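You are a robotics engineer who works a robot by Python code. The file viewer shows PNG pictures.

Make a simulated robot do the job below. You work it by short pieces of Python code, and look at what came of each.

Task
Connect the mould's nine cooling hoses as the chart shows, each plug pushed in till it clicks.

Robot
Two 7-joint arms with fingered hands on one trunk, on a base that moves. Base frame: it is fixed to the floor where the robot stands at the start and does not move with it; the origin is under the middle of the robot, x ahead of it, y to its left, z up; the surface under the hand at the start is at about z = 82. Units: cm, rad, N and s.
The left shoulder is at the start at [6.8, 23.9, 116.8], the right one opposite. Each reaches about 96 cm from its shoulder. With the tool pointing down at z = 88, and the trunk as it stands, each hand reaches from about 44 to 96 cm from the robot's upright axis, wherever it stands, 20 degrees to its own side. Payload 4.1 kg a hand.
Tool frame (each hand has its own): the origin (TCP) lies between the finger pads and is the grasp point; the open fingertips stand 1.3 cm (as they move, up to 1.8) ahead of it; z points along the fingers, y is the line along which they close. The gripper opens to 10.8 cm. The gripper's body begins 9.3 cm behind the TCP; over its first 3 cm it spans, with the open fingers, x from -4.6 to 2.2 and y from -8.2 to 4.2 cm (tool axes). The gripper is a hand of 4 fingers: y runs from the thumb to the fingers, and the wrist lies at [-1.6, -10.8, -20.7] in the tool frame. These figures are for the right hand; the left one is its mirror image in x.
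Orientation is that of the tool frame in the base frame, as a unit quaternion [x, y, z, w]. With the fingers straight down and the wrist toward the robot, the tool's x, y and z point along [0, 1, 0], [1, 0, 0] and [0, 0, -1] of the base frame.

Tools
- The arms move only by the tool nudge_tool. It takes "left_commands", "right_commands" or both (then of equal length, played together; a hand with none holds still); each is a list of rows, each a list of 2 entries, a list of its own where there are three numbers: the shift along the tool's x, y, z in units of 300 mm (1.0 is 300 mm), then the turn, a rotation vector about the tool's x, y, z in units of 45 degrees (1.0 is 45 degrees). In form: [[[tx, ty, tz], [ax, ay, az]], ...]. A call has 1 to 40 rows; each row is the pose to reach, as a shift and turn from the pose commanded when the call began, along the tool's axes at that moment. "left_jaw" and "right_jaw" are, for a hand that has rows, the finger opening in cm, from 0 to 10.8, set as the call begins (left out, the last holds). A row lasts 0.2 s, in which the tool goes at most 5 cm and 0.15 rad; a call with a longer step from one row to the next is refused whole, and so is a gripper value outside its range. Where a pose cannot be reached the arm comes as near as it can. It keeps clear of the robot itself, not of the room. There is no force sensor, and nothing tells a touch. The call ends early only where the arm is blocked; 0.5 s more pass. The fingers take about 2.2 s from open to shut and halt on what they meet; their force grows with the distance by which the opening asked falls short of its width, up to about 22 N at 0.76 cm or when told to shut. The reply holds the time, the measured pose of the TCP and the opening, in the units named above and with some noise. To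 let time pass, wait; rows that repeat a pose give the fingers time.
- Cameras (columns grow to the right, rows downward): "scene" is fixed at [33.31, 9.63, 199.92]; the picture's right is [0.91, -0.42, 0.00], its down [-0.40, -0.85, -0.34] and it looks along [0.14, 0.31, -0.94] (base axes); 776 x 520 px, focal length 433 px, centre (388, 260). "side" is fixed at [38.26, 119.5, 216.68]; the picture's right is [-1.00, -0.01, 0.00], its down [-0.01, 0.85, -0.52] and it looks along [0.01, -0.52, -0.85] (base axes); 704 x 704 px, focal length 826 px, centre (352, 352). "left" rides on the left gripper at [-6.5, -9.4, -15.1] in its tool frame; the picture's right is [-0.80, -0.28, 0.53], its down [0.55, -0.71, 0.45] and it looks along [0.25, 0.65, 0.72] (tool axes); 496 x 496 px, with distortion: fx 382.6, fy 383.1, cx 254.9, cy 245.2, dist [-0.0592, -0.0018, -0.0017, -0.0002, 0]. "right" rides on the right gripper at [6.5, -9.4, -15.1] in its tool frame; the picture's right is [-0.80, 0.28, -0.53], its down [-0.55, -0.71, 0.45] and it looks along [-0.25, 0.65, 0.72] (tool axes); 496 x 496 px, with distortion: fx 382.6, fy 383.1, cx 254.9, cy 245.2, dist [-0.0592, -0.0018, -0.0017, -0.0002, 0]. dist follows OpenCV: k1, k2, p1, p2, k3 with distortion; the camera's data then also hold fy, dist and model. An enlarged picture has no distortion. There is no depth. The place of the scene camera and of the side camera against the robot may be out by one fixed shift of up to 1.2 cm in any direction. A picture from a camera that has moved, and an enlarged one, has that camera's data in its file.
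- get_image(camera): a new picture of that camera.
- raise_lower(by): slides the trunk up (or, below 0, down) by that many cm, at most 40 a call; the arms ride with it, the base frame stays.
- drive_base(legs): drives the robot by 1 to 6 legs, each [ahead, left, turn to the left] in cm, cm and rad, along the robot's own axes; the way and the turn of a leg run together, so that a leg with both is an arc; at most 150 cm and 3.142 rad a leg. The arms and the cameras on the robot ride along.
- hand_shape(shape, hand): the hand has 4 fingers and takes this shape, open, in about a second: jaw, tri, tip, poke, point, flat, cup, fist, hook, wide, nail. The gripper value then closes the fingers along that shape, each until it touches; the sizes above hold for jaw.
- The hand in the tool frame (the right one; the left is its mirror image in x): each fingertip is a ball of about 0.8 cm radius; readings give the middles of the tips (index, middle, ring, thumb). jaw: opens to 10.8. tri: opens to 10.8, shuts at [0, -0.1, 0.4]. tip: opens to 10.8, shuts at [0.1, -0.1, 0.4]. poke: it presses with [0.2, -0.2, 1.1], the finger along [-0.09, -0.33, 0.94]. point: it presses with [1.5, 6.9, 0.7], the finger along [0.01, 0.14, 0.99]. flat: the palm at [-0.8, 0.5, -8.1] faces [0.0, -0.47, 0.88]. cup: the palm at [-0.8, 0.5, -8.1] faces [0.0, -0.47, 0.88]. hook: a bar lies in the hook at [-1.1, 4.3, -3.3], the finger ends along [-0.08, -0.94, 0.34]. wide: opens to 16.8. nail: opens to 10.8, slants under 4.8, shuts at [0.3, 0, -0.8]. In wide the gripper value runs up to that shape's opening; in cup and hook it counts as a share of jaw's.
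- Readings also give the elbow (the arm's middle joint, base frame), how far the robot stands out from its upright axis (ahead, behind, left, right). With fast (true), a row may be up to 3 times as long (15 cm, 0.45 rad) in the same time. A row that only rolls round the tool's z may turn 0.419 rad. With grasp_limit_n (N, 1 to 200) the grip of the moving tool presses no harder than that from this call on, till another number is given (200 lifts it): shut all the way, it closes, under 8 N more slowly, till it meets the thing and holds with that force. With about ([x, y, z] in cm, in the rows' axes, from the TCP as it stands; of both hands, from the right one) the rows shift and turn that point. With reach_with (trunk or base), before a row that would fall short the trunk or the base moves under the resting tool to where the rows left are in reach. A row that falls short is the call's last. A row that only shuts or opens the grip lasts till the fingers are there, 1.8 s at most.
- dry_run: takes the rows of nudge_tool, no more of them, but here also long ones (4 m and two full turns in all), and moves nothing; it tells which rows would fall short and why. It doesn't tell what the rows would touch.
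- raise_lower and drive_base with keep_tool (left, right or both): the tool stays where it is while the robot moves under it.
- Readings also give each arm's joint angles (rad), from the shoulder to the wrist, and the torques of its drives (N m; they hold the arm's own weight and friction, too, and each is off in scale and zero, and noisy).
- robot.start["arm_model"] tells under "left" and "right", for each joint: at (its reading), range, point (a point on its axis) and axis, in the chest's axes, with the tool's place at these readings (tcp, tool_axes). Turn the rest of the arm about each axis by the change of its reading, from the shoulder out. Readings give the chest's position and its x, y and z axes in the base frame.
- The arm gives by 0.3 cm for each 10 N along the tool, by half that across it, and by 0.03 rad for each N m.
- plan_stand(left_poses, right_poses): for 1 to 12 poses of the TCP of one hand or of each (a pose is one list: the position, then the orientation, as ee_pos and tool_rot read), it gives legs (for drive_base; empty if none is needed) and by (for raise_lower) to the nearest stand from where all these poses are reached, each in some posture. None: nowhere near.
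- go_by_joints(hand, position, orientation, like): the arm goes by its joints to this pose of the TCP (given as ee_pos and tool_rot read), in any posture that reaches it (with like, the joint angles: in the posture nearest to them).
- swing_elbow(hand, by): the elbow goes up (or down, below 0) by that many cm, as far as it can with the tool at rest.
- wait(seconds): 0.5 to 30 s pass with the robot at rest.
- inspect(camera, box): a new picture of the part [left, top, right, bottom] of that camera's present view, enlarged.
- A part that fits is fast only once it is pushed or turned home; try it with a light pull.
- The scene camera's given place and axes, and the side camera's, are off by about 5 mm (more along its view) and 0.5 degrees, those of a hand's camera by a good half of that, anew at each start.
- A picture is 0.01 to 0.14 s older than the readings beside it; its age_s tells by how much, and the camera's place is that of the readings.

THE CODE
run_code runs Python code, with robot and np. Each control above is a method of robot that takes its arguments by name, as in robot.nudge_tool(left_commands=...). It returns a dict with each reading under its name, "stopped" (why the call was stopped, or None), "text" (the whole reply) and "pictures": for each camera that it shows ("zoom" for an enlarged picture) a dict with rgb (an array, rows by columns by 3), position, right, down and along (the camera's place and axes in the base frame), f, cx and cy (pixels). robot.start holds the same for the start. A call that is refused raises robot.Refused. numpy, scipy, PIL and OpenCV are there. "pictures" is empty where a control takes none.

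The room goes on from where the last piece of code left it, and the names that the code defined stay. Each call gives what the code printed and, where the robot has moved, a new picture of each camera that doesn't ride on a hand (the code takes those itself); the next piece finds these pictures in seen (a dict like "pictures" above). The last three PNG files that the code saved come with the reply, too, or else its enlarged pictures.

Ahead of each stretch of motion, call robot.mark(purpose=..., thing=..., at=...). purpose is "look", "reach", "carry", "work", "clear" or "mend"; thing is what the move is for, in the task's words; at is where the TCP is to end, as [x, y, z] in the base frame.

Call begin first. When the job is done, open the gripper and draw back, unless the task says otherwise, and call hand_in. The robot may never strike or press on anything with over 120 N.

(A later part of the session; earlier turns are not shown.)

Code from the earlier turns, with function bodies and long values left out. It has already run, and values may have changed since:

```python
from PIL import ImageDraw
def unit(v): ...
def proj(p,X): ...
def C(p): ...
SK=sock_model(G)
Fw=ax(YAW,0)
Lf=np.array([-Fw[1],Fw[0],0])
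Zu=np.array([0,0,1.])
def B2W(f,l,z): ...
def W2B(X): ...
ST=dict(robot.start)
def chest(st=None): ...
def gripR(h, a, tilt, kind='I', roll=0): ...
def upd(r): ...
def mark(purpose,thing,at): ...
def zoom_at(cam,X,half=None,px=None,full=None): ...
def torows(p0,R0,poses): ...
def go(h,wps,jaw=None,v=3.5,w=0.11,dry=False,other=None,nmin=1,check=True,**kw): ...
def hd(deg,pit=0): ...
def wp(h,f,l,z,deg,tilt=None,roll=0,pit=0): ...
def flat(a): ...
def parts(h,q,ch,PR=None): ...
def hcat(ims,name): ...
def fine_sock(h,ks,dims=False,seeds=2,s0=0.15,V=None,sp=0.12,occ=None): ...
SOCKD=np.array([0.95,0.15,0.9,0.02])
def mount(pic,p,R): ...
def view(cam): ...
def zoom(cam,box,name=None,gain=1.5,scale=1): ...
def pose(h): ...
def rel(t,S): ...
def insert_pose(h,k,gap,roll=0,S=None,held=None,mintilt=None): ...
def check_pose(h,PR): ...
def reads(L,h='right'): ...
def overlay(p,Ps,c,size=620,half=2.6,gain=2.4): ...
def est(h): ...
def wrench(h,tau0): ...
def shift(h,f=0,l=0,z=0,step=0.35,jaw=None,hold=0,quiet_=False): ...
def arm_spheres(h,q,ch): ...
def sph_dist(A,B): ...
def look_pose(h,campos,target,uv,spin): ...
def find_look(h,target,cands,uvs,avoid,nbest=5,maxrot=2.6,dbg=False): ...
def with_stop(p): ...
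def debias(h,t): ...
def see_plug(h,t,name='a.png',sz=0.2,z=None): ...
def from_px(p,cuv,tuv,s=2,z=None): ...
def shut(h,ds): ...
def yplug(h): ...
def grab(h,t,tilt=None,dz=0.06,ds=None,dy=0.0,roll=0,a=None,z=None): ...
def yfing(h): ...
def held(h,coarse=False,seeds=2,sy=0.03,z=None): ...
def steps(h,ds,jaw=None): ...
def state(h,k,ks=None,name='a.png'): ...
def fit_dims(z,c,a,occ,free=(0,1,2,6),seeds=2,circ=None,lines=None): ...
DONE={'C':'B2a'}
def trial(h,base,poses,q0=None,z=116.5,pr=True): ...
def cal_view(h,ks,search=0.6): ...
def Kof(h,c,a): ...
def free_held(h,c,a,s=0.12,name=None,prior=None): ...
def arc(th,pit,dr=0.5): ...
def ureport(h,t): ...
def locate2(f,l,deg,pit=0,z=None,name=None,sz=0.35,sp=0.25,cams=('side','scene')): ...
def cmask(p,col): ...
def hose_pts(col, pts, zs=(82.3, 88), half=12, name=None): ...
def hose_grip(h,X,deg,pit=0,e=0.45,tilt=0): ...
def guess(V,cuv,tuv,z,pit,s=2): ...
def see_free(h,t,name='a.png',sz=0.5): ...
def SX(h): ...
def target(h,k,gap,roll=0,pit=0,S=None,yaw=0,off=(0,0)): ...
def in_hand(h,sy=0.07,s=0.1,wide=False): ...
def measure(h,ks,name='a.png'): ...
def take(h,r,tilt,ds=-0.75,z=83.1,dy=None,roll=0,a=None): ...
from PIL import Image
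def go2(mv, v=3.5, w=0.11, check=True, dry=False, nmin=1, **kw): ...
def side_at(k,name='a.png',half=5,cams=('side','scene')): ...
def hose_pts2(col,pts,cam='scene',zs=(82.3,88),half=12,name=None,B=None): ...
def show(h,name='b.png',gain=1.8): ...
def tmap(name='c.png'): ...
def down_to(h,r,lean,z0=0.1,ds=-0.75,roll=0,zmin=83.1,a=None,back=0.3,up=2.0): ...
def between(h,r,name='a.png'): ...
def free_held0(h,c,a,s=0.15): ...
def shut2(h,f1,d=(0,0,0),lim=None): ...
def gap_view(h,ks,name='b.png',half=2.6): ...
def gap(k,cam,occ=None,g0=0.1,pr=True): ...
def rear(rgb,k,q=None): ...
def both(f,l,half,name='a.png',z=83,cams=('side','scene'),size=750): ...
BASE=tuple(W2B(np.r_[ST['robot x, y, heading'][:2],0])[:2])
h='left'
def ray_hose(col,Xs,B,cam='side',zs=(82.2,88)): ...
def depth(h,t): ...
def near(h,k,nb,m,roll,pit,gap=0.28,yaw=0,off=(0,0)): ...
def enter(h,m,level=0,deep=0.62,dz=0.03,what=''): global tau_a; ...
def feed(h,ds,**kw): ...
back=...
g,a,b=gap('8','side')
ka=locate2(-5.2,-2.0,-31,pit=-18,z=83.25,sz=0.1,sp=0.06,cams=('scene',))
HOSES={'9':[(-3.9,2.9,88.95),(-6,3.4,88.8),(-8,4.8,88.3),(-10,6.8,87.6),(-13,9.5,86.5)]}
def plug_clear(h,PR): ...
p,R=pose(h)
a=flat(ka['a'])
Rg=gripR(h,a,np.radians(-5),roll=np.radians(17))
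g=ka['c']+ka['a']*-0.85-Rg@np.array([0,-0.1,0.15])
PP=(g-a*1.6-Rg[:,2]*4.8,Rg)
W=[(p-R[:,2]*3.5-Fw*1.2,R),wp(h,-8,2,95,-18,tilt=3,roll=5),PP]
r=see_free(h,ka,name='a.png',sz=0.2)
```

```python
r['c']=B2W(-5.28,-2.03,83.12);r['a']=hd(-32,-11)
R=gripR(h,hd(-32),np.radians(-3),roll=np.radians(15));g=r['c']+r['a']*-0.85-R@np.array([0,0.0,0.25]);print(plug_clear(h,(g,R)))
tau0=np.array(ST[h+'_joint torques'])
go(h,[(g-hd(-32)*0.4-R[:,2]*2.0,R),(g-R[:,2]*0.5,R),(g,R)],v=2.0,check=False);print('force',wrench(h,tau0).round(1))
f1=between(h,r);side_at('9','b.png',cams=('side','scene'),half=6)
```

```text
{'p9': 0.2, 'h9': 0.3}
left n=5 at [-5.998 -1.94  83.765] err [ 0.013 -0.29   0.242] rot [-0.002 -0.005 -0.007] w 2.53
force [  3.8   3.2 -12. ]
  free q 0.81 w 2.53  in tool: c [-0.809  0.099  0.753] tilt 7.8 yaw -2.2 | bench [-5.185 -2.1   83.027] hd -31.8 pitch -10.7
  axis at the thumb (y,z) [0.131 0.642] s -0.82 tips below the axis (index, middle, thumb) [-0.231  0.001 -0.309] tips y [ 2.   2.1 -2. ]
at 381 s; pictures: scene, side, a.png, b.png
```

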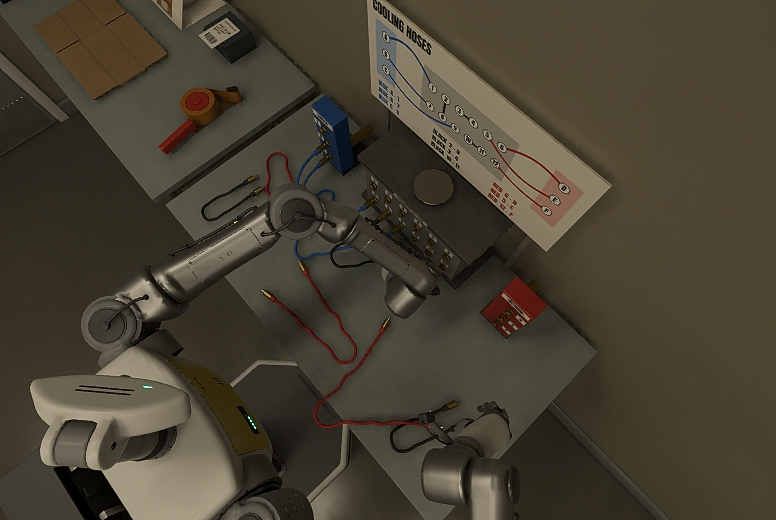

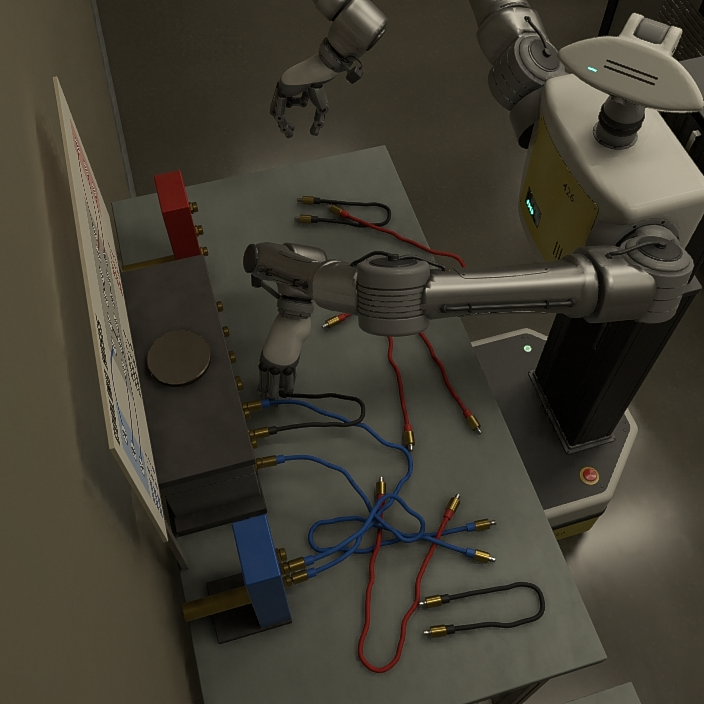

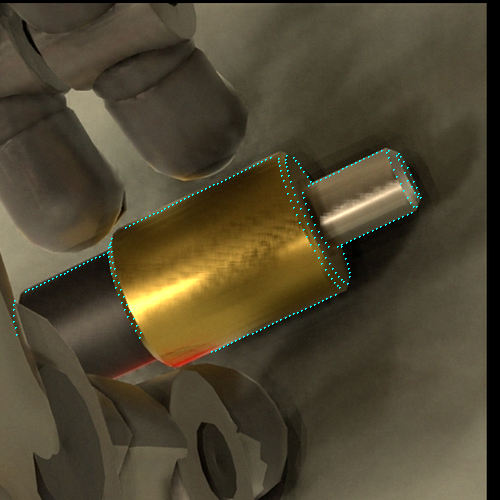

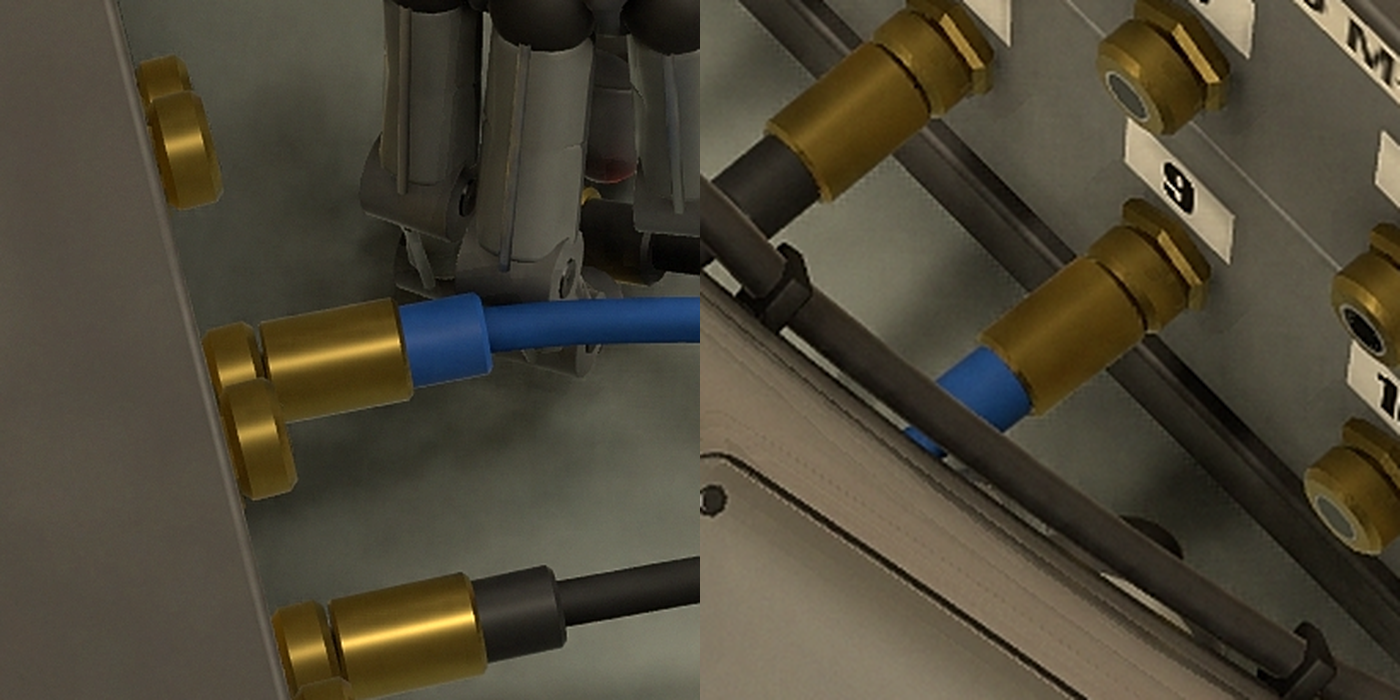

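```python
R2_=gripR(h,hd(-32),np.radians(-3),roll=np.radians(6));g2=g+np.array([0,0,-0.15])-Lf*0.12
upd(robot.nudge_tool(left_commands=torows(g,R,[(g+Zu*0.1-Lf*0.06,gripR(h,hd(-32),np.radians(-3),roll=np.radians(10))),(g2,R2_)])))
print('force',wrench(h,tau0).round(1),W2B(pose(h)[0]))
f1=between(h,f1)
ct,at=f1['H']
if 0.12<f1['ax'](0)[2]<0.4: t=shut2(h,f1,lim=13)
```

```text
force [ 2.  -0.2 -8.4] [-6.195 -1.981 83.561]
  free q 0.79 w 2.33  in tool: c [-0.728  0.168  0.396] tilt 6.7 yaw -0.4 | bench [-5.48  -2.174 83.153] hd -31.4 pitch -9.4
  axis at the thumb (y,z) [0.173 0.31 ] s -0.73 tips below the axis (index, middle, thumb) [ 0.121  0.221 -0.105] tips y [ 2.    1.94 -1.82]
  shut: force [-0.1  2.8 -1.1] [[-0.87, 1.2, 0.47], [1.01, 1.06, 0.47], [2.67, -0.71, -6.64], [-0.02, -1.55, 0.34]]
  t 383.1 held q 0.80 K -0.00 w 1.02  in tool: c [-0.806 -0.298  0.286] tilt 7.2 yaw -1.5 | bench [-5.475 -2.609 83.213] hd -32.9 pitch -9.9
  tips below the axis [0.176 0.414 0.154]
at 383 s; pictures: scene, side, a.png
```

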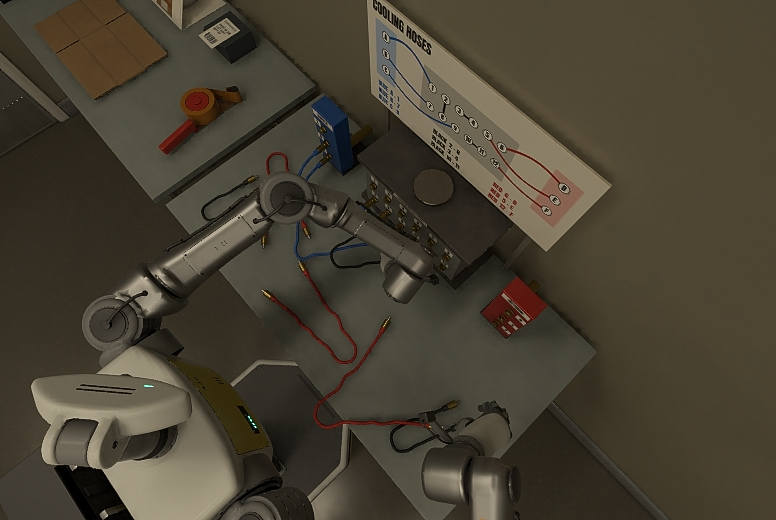

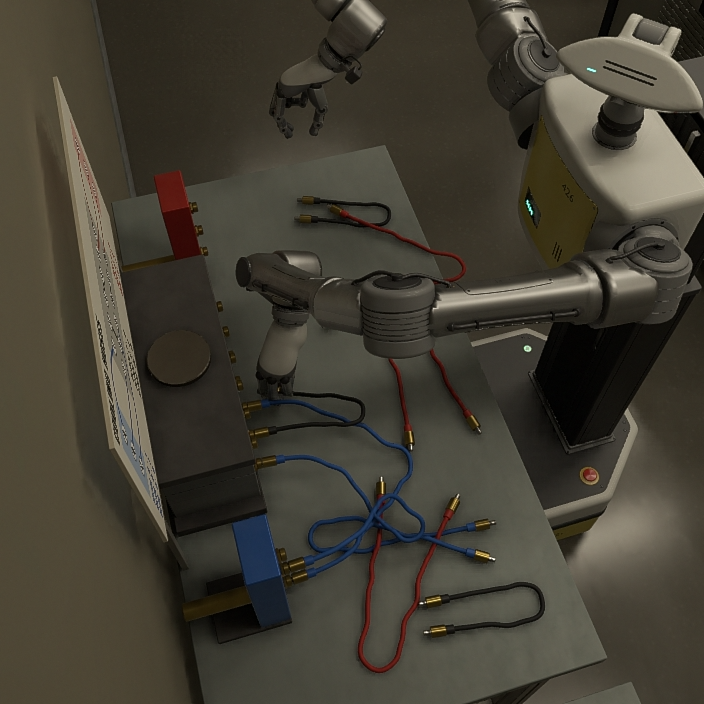

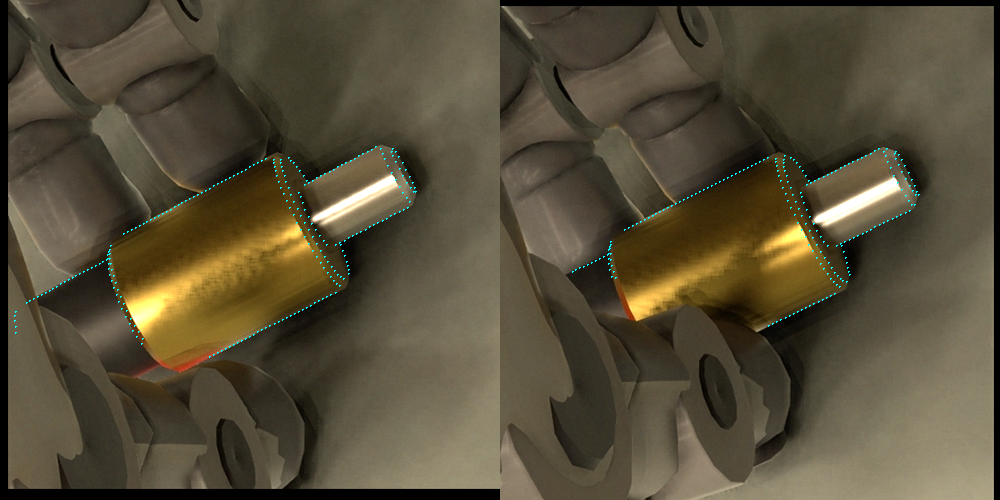

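```python
P=target(h,'2',1.4,3,4)
W=[wp(h,-7,-3.4,86.5,-30,tilt=7,pit=-5,roll=6),wp(h,-8,-1.5,93,-20,tilt=7,pit=2,roll=3),wp(h,-6.8,5.5,97,-5,tilt=7,pit=4),P]
trial(h,BASE,W)
mark('carry','black hose plug to socket 2',P[0])
go(h,W,v=3.5,w=0.12)
m=measure(h,['2','8'] if 0 else ['2','1']);d=depth(h,m['t'])
```

```text
[-7.  -3.4 86.5] err 0.000 mg 0.52 worst 0.000 0.49 [ 1.8  0.3 -2.   1.4 -1.7  1.5 -0.7] elbow [-24.  12. 126.] hand:s10 3.6
  [-8.  -1.5 93. ] err 0.000 mg 0.51 worst 0.000 0.51 [ 1.9  0.5 -1.9  1.5 -1.6  1.5 -0.5] elbow [-25.  15. 132.] 
  [-6.8  5.5 97. ] err 0.000 mg 0.47 worst 0.000 0.47 [ 1.9  0.6 -2.   1.5 -1.5  1.5 -0.5] elbow [-26.  21. 134.] 
  [-4.6  8.5 96.9] err 0.000 mg 0.47 worst 0.000 0.47 [ 1.9  0.7 -1.9  1.4 -1.5  1.5 -0.5] elbow [-26.  23. 133.] hand:s1 3.4
left n=9 at [-4.672  8.488 96.487] err [-0.025 -0.054 -0.425] rot [0.01  0.002 0.002] w 0.91
  sock ['2', '1'] d(f,l,z) [-0.023 -0.102 -0.189]  q 0.80
  t 385.5 held q 0.74 K -0.02 w 0.91  in tool: c [-0.824 -0.199  0.304] tilt -1.9 yaw -0.6 | bench [-3.799  8.305 96.359] hd 1.4 pitch 13.2
  pin tip from the mouth: f -1.44 l 0.21 z 0.12 | yaw 1.4 pitch 13.2
  tips below the axis [ 0.134  0.06  -0.002] [[-1.06, 1.25, 0.43], [0.86, 1.24, 0.42], [0.01, -1.48, 0.33]]
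at 386 s; pictures: scene, side, a.png
```

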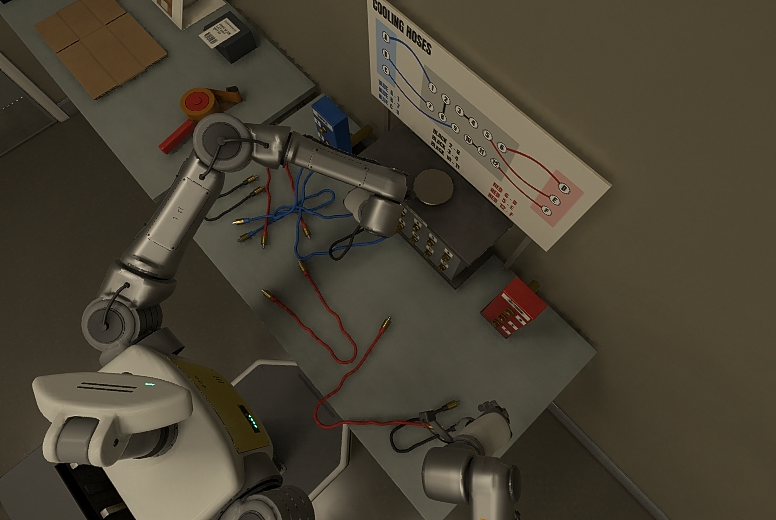

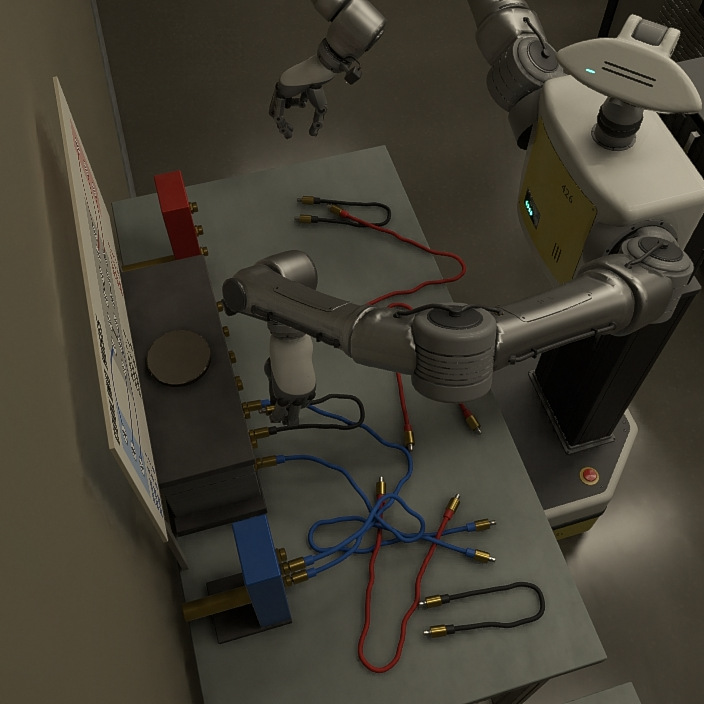

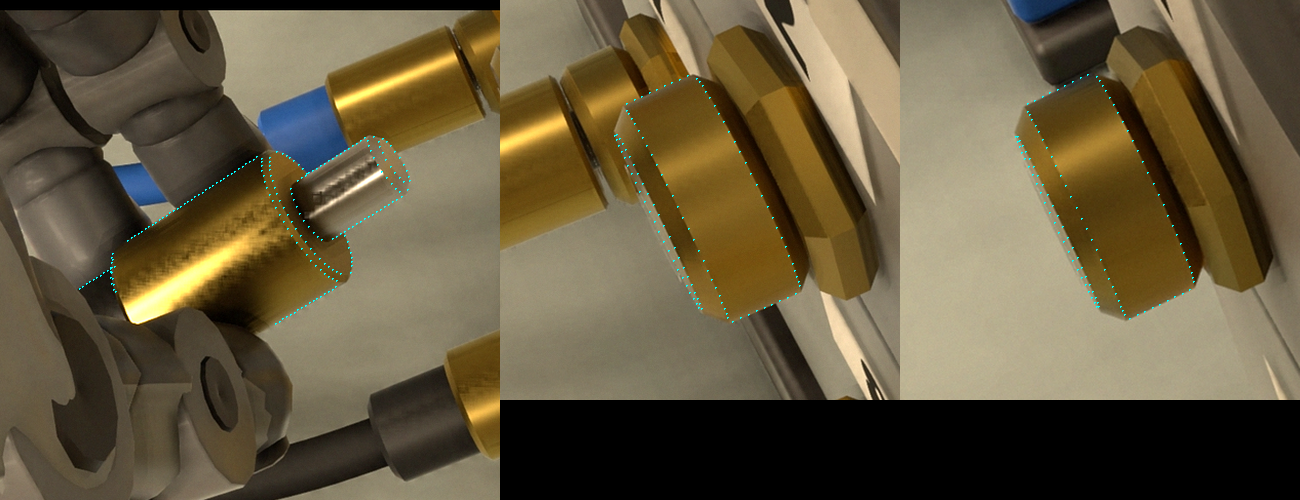

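```python
P=target(h,'2',0.32,3,7,S=m['S'],off=(0,0.0));go(h,[P],v=3.0,w=0.14,check=False,grasp_limit_n=200)
m=measure(h,['2','1']);d=depth(h,m['t'])
```

```text
left n=2 at [-3.574  8.287 96.764] err [-0.001 -0.077  0.055] rot [-0.003 -0.001 -0.003] w 0.79
  sock ['2', '1'] d(f,l,z) [ 0.014 -0.07  -0.154]  q 0.51
  t 387.3 held q 0.76 K 0.01 w 0.79  in tool: c [-0.853 -0.178  0.288] tilt -4.1 yaw -0.6 | bench [-2.699  8.098 96.562] hd -0.0 pitch 9.2
  pin tip from the mouth: f -0.34 l -0.09 z 0.13 | yaw -0.0 pitch 9.2
  tips below the axis [ 0.312 -0.004 -0.02 ] [[-1.0, 1.33, 0.59], [0.9, 1.13, 0.41], [0.01, -1.48, 0.33]]
at 389 s; pictures: scene, side, a.png
```

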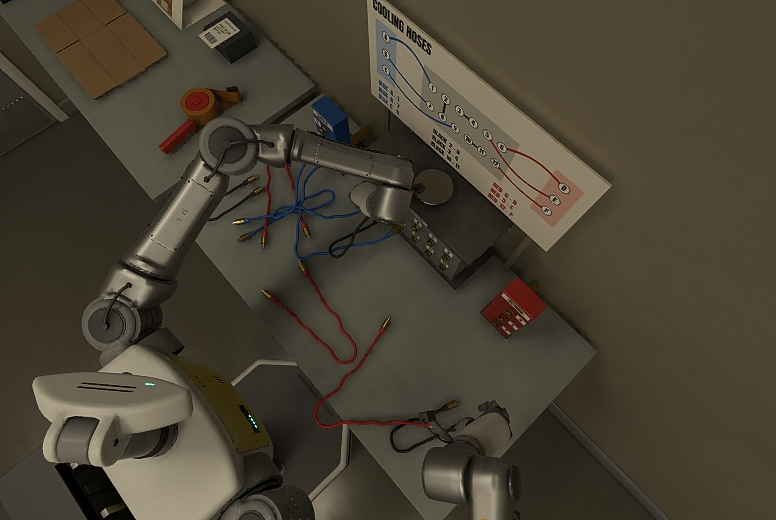

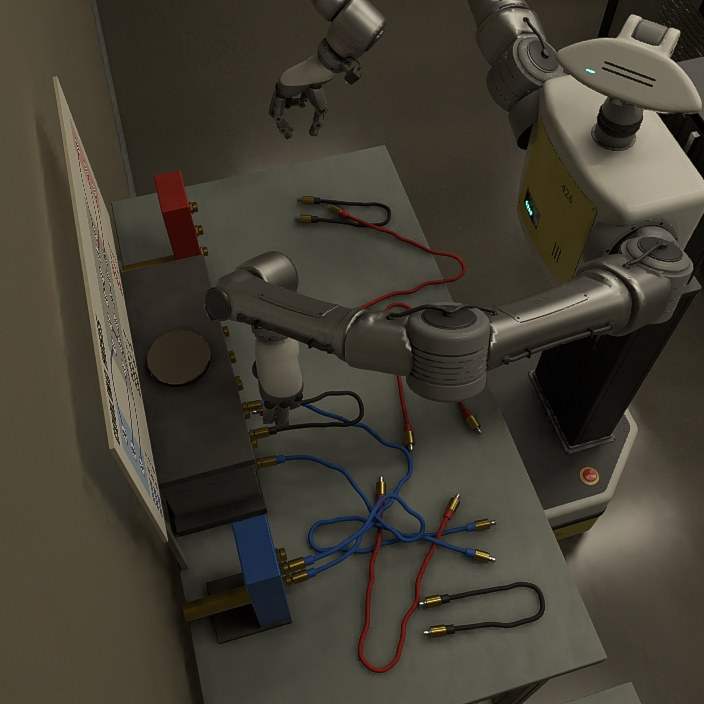

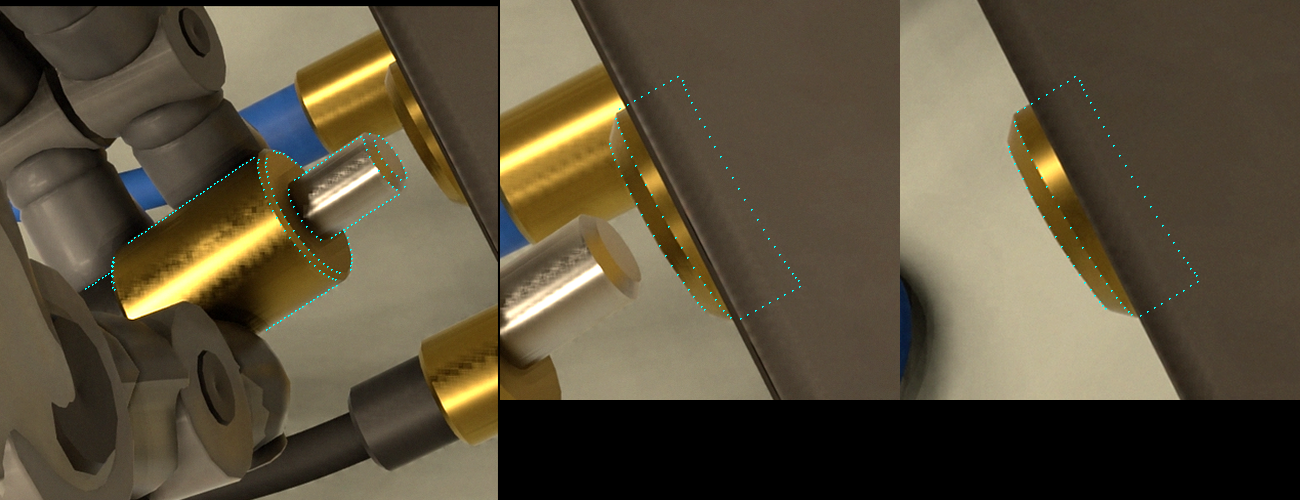

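```python
m0=m;t=in_hand(h);d=depth(h,t);so=fine_sock(h,['2','1','3'],seeds=1);tip=rel(t,so['S']);rel(t,m0['S']);rel(t,SK['2']);hcat([t['ov']]+so['ims'][:2],'a.png');print(ST['time_s'])
```

```text
t 387.3 held q 0.76 K 0.01 w 0.79  in tool: c [-0.847 -0.176  0.284] tilt -3.7 yaw -0.2 | bench [-2.706  8.099 96.565] hd 0.3 pitch 8.7
  tips below the axis [ 0.315  0.014 -0.009] [[-1.0, 1.33, 0.59], [0.9, 1.13, 0.41], [0.01, -1.48, 0.33]]
  sock ['2', '1', '3'] d(f,l,z) [ 0.02  -0.152 -0.106]  q 0.48
  pin tip from the mouth: f -0.35 l 0.01 z 0.06 | yaw 0.3 pitch 8.7
  pin tip from the mouth: f -0.35 l -0.08 z 0.11 | yaw 0.3 pitch 8.7
  pin tip from the mouth: f -0.33 l -0.15 z -0.04 | yaw 0.3 pitch 8.7
387.3
at 389 s; pictures: a.png
```

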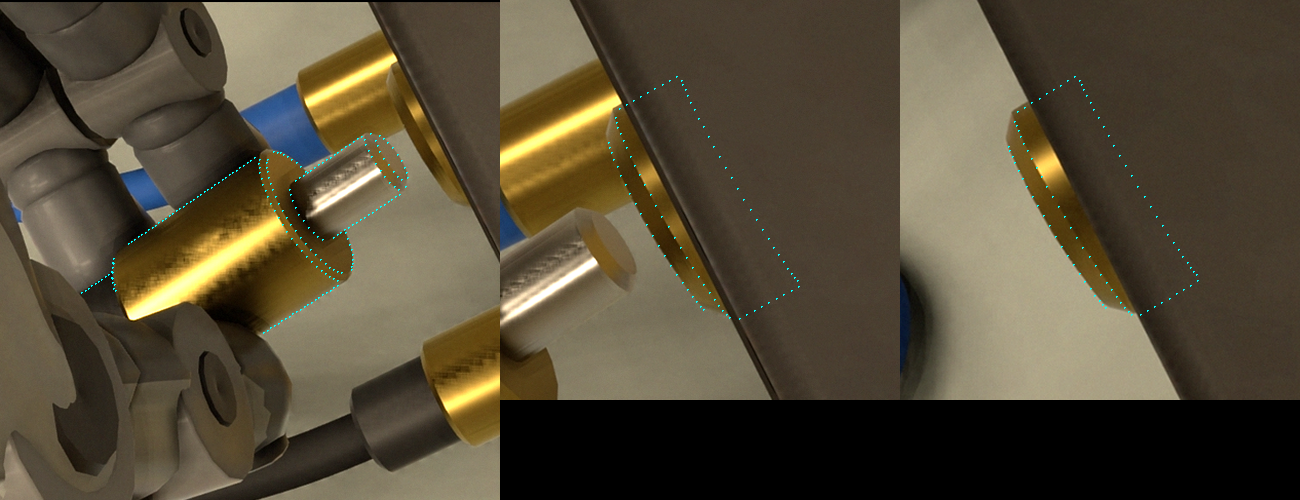

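```python
def side_check(k,t,S,name='b.png',half=2.5):
    z=zoom_at('side',SK[k]-Fw*0.5,half=3);q=C(z);c0=SK[k]-Fw*0.5;uv=proj(q,c0);px=half*q['f']/((SK[k]-q['position'])@q['along']);s=800/(2*px)
    im=Image.fromarray(np.clip(z['rgb']*2.0,0,255).astype(np.uint8)).transform((800,800),Image.EXTENT,(uv[0]-px,uv[1]-px,uv[0]+px,uv[1]+px),Image.BICUBIC);dr=ImageDraw.Draw(im)
    T=lambda X:(proj(q,X)-(uv-px))*s;d=SK[k]-S;n=unit(np.cross(Fw,SK[k]-q['position']))
    for sgn in(1,-1):
        dr.line([*T(SK[k]+n*sgn*SOCKD[0]+Fw*0.2),*T(SK[k]+n*sgn*SOCKD[0]+Fw*0.8)],fill=(0,255,255))
        a=t['c']+d+t['a']*2.3+n*sgn*0.4;dr.line([*T(a),*T(a-t['a']*1.0)],fill=(255,255,0))
    im.save(name);print('px per cm',800/2/half,'n (l,z)',n@Lf,n[2])
side_check('2',t,so['S'])
```

```text
px per cm 160.0 n (l,z) 0.881677738959754 -0.4718520579830249
at 389 s; pictures: b.png
```

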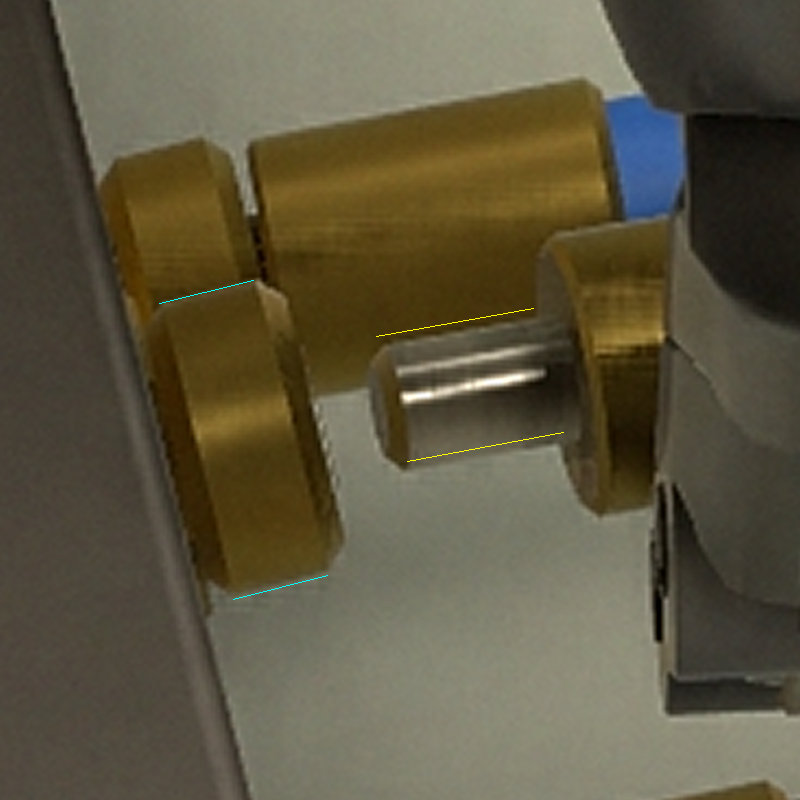

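```python
m['tip']=np.array([-0.35,0.02,0.01]);enter(h,m,level=4.5,deep=0.65,dz=0.0,what='black plug into socket 2')
print(ST[h+'_fingertips']);side_at('2','b.png',cams=('side',),half=4);check_pose(h,pose(h))
```

```text
feed: asked [ 0.997 -0.02   0.245] went [ 0.803 -0.098  0.305] force change [ 3.9  2.1 -0.3] total [ 3.9  2.1 -0.3] w 0.85
[[-0.93, 1.18, 0.36], [1.08, 1.07, 0.38], [2.74, -0.42, -7.12], [0.01, -1.48, 0.33]]
  pose check: err 0.000 margin 0.30 wrist:plate 10.7 fore:plate 11.4 elbow:plate 21.2 j7:plate 5.4 cam:ring 6.1 hand:plate 1.3
at 390 s; pictures: scene, side, b.png
```

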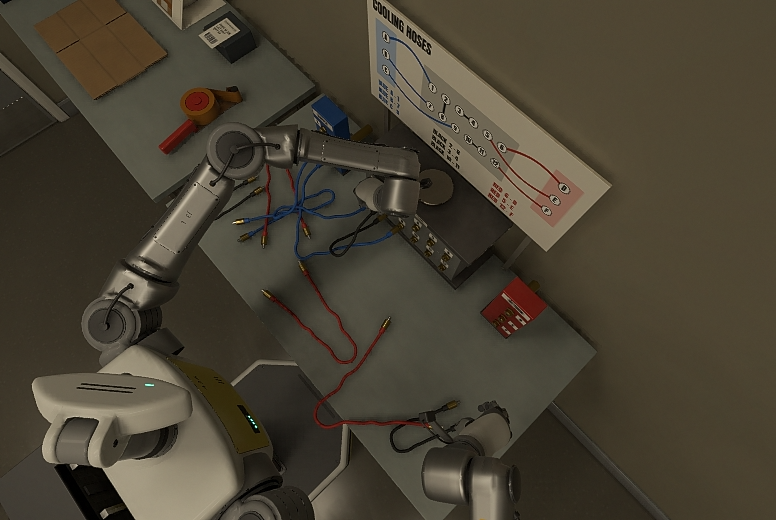

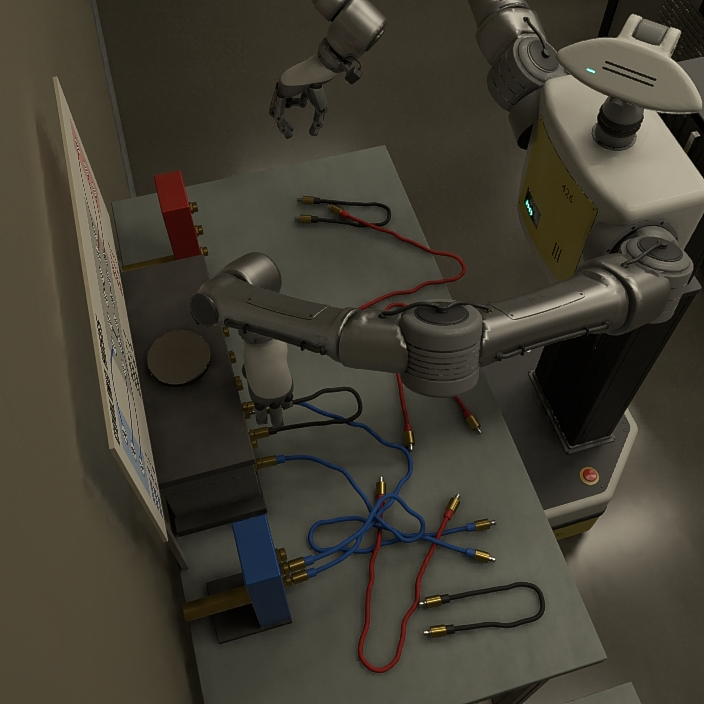

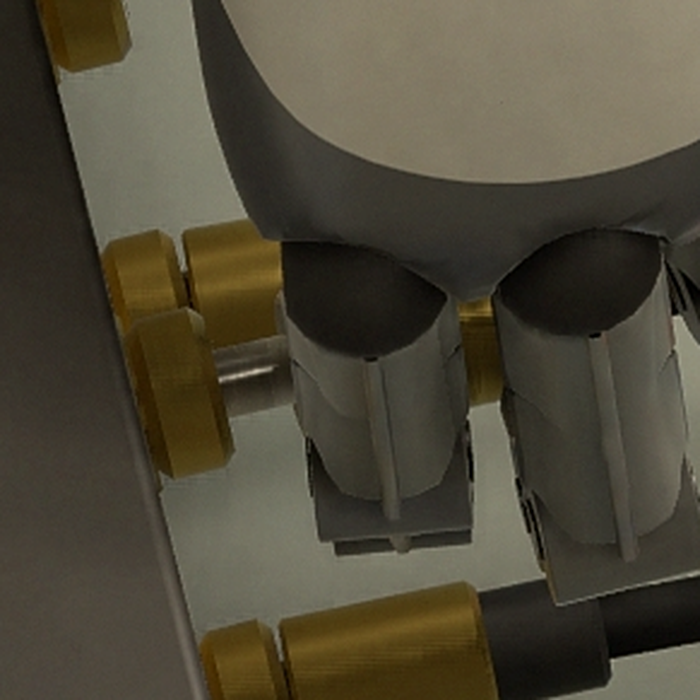

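```python
feed(h,[(0.4,0,0.02,0.5),(0.8,0,0.05,1),(1.15,0,0.05,1),(1.4,0,0.05,1)])
print(ST[h+'_fingertips']);side_at('2','b.png',cams=('side','scene'),half=4);check_pose(h,pose(h));V=show(h,'c.png')
```

```text
feed: asked [1.402 0.    0.107] went [0.97  0.127 0.112] force change [12.3 -1.5  0.2] total [16.1  0.7  0.1] w 0.72
[[-0.94, 1.22, 0.5], [1.08, 1.08, 0.36], [2.74, -0.42, -7.12], [0.01, -1.48, 0.33]]
  pose check: err 0.000 margin 0.28 wrist:plate 10.1 fore:plate 10.4 elbow:plate 20.8 j7:plate 4.8 cam:ring 6.0 hand:plate 0.2
at 391 s; pictures: scene, side, b.png, c.png
```

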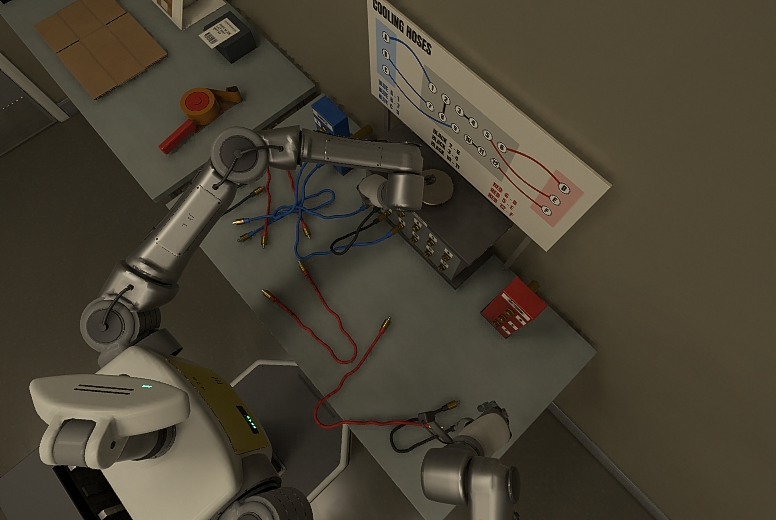

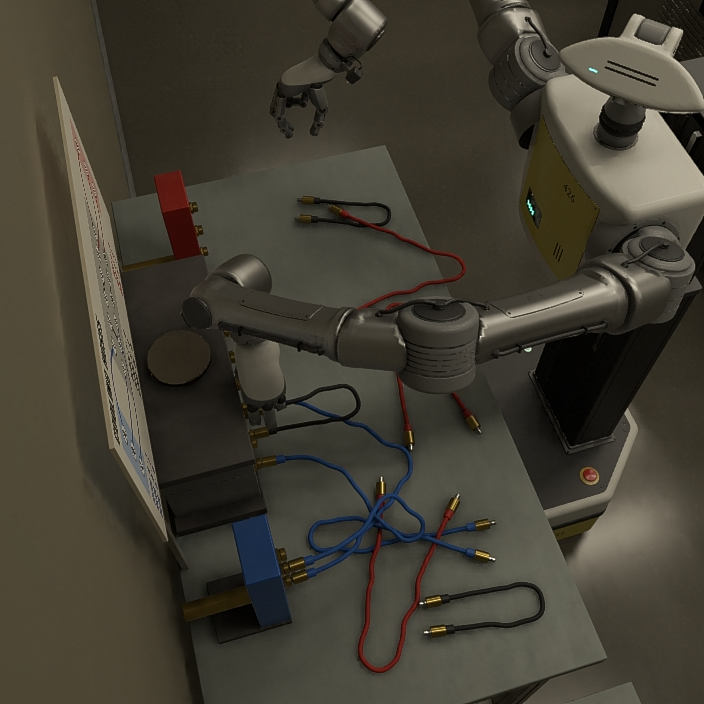

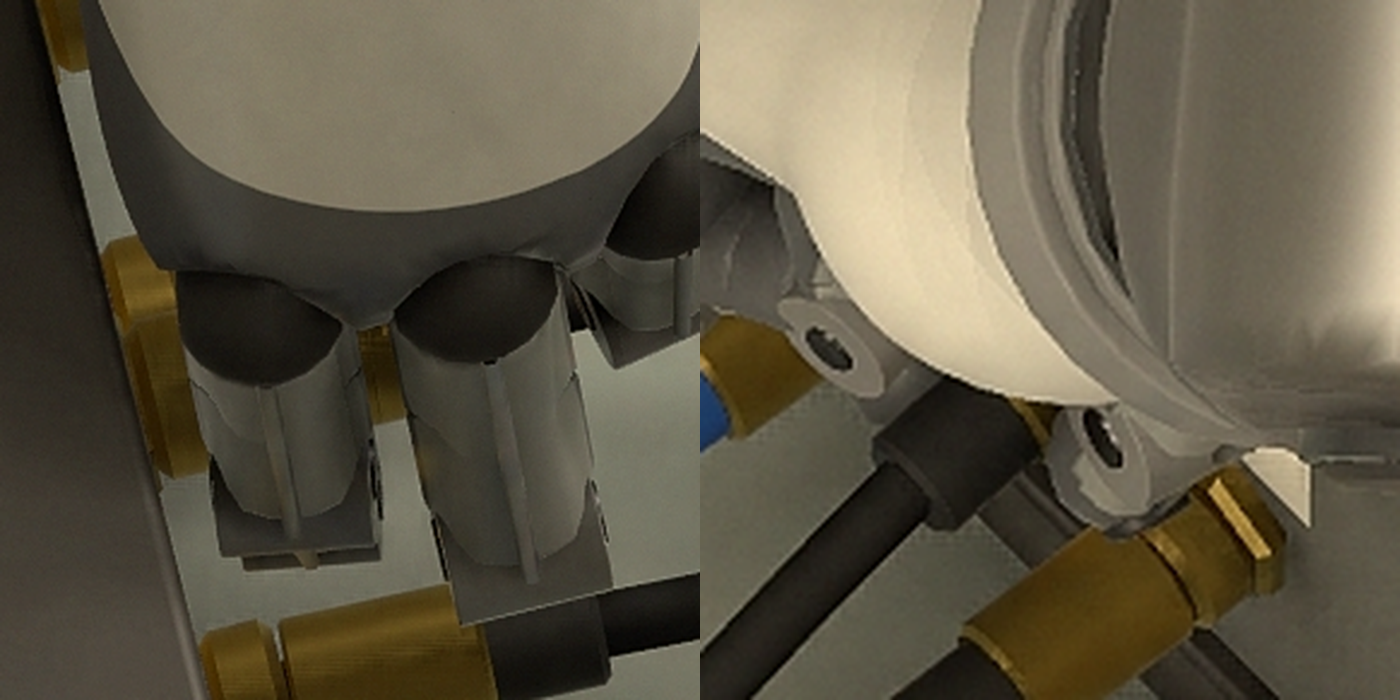

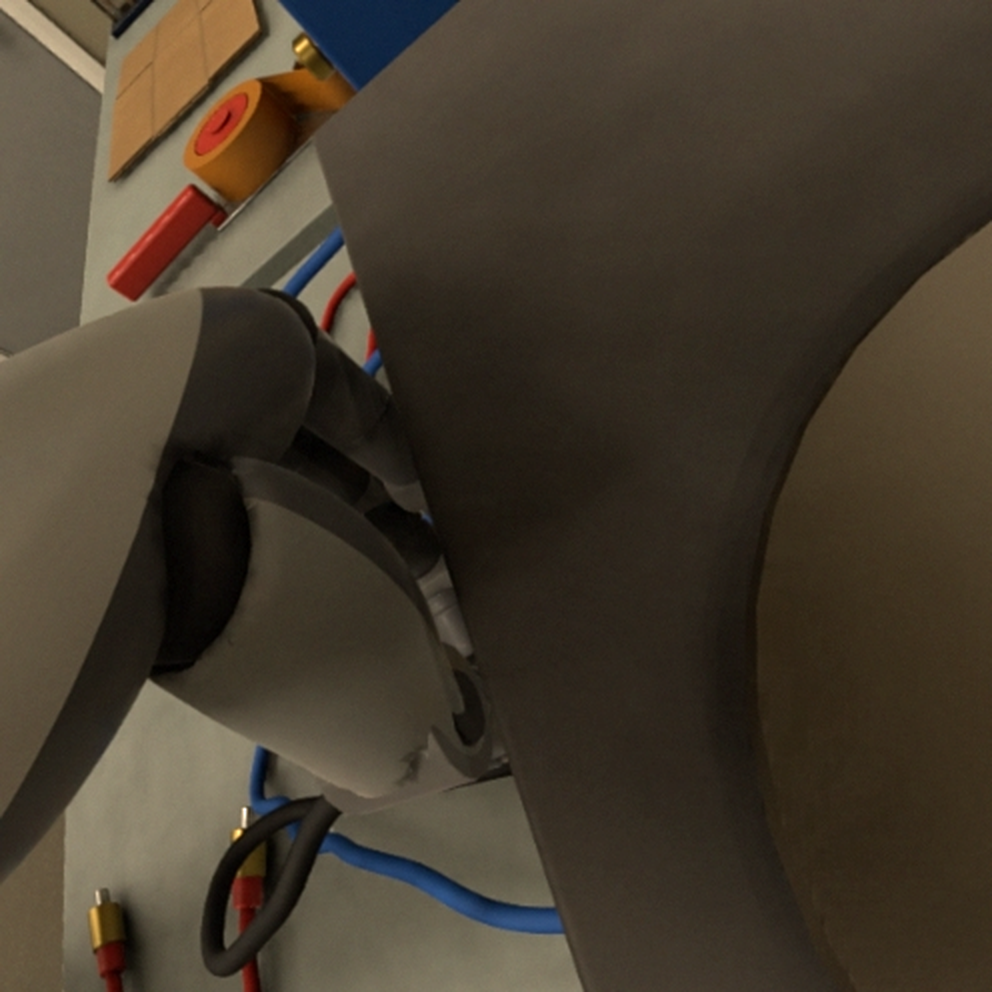

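```python
def seated_ov(ks,cam='scene',name='b.png',half=4,size=1000):
    c0=np.mean([SK[k] for k in ks[:1]],0)-Fw*2.5;z=zoom_at(cam,c0,half=half*1.1);q=C(z);uv=proj(q,c0);px=half*q['f']/((c0-q['position'])@q['along']);s=size/(2*px)
    im=Image.fromarray(np.clip(z['rgb']*2.2,0,255).astype(np.uint8)).transform((size,size),Image.EXTENT,(uv[0]-px,uv[1]-px,uv[0]+px,uv[1]+px),Image.BICUBIC);dr=ImageDraw.Draw(im)
    th=np.linspace(0,2*np.pi,40)
    for k in ks:
        for f,r_ in((0.0,0.9),(-2.4,0.85),(-3.84,0.72)):
            for X in SK[k]+Fw*f+r_*(np.cos(th)[:,None]*Lf+np.sin(th)[:,None]*Zu):
                u,v=(proj(q,X)-(uv-px))*s;dr.ellipse([u-1,v-1,u+1,v+1],fill=(0,255,255))
    im.save(name);print('px per cm',size/2/half)
seated_ov(['2','8','7'],half=5)
```

```text
px per cm 100.0
at 391 s; pictures: b.png
```

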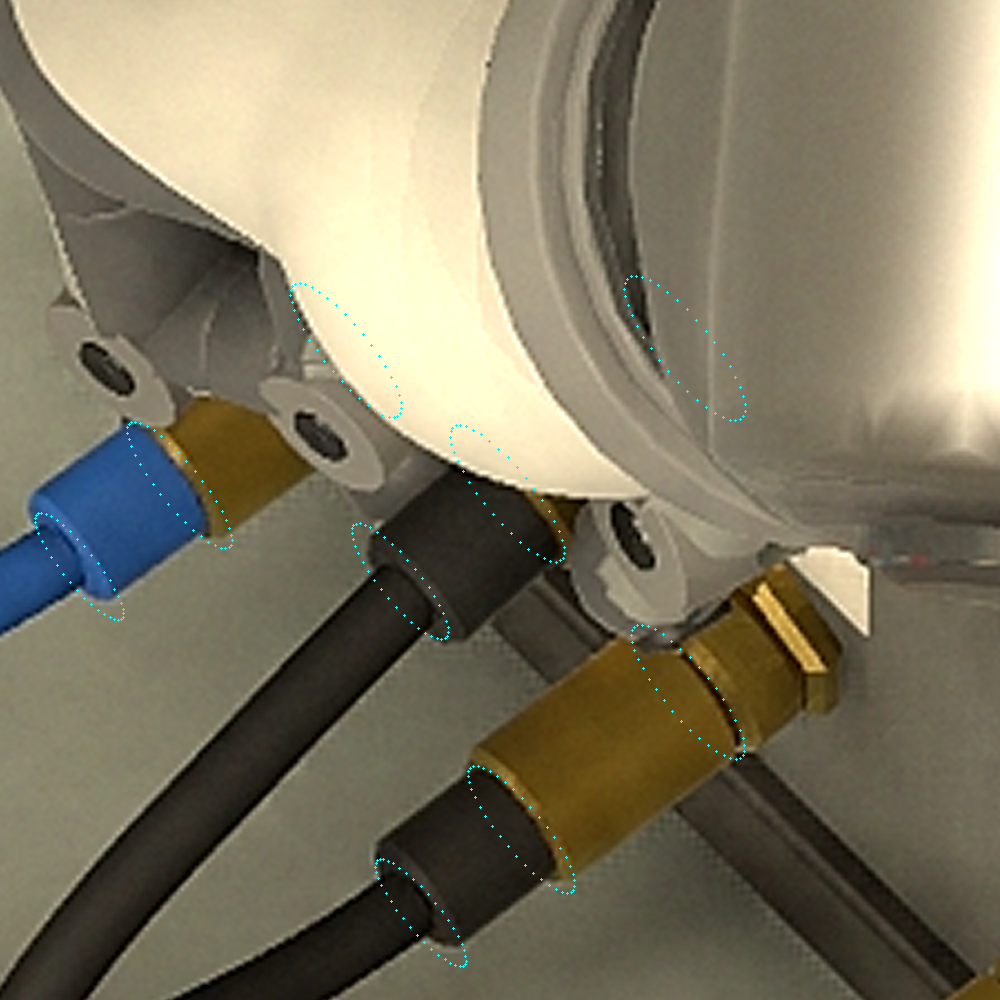

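```python
mark('work','light pull on the black plug in socket 2',pose(h)[0]-Fw*0.3)
feed(h,[(-0.5,0,0),(-1.0,0,0)]);seated_ov(['2','8','7'],half=5)
both(-27,-30,22,'a.png')
```

```text
feed: asked [-1.  0.  0.] went [-0.109 -0.069 -0.018] force change [-22.7  -0.   -1.9] total [-6.6  0.4 -2.1] w 0.75
px per cm 100.0
at 392 s; pictures: scene, side, b.png, a.png
```

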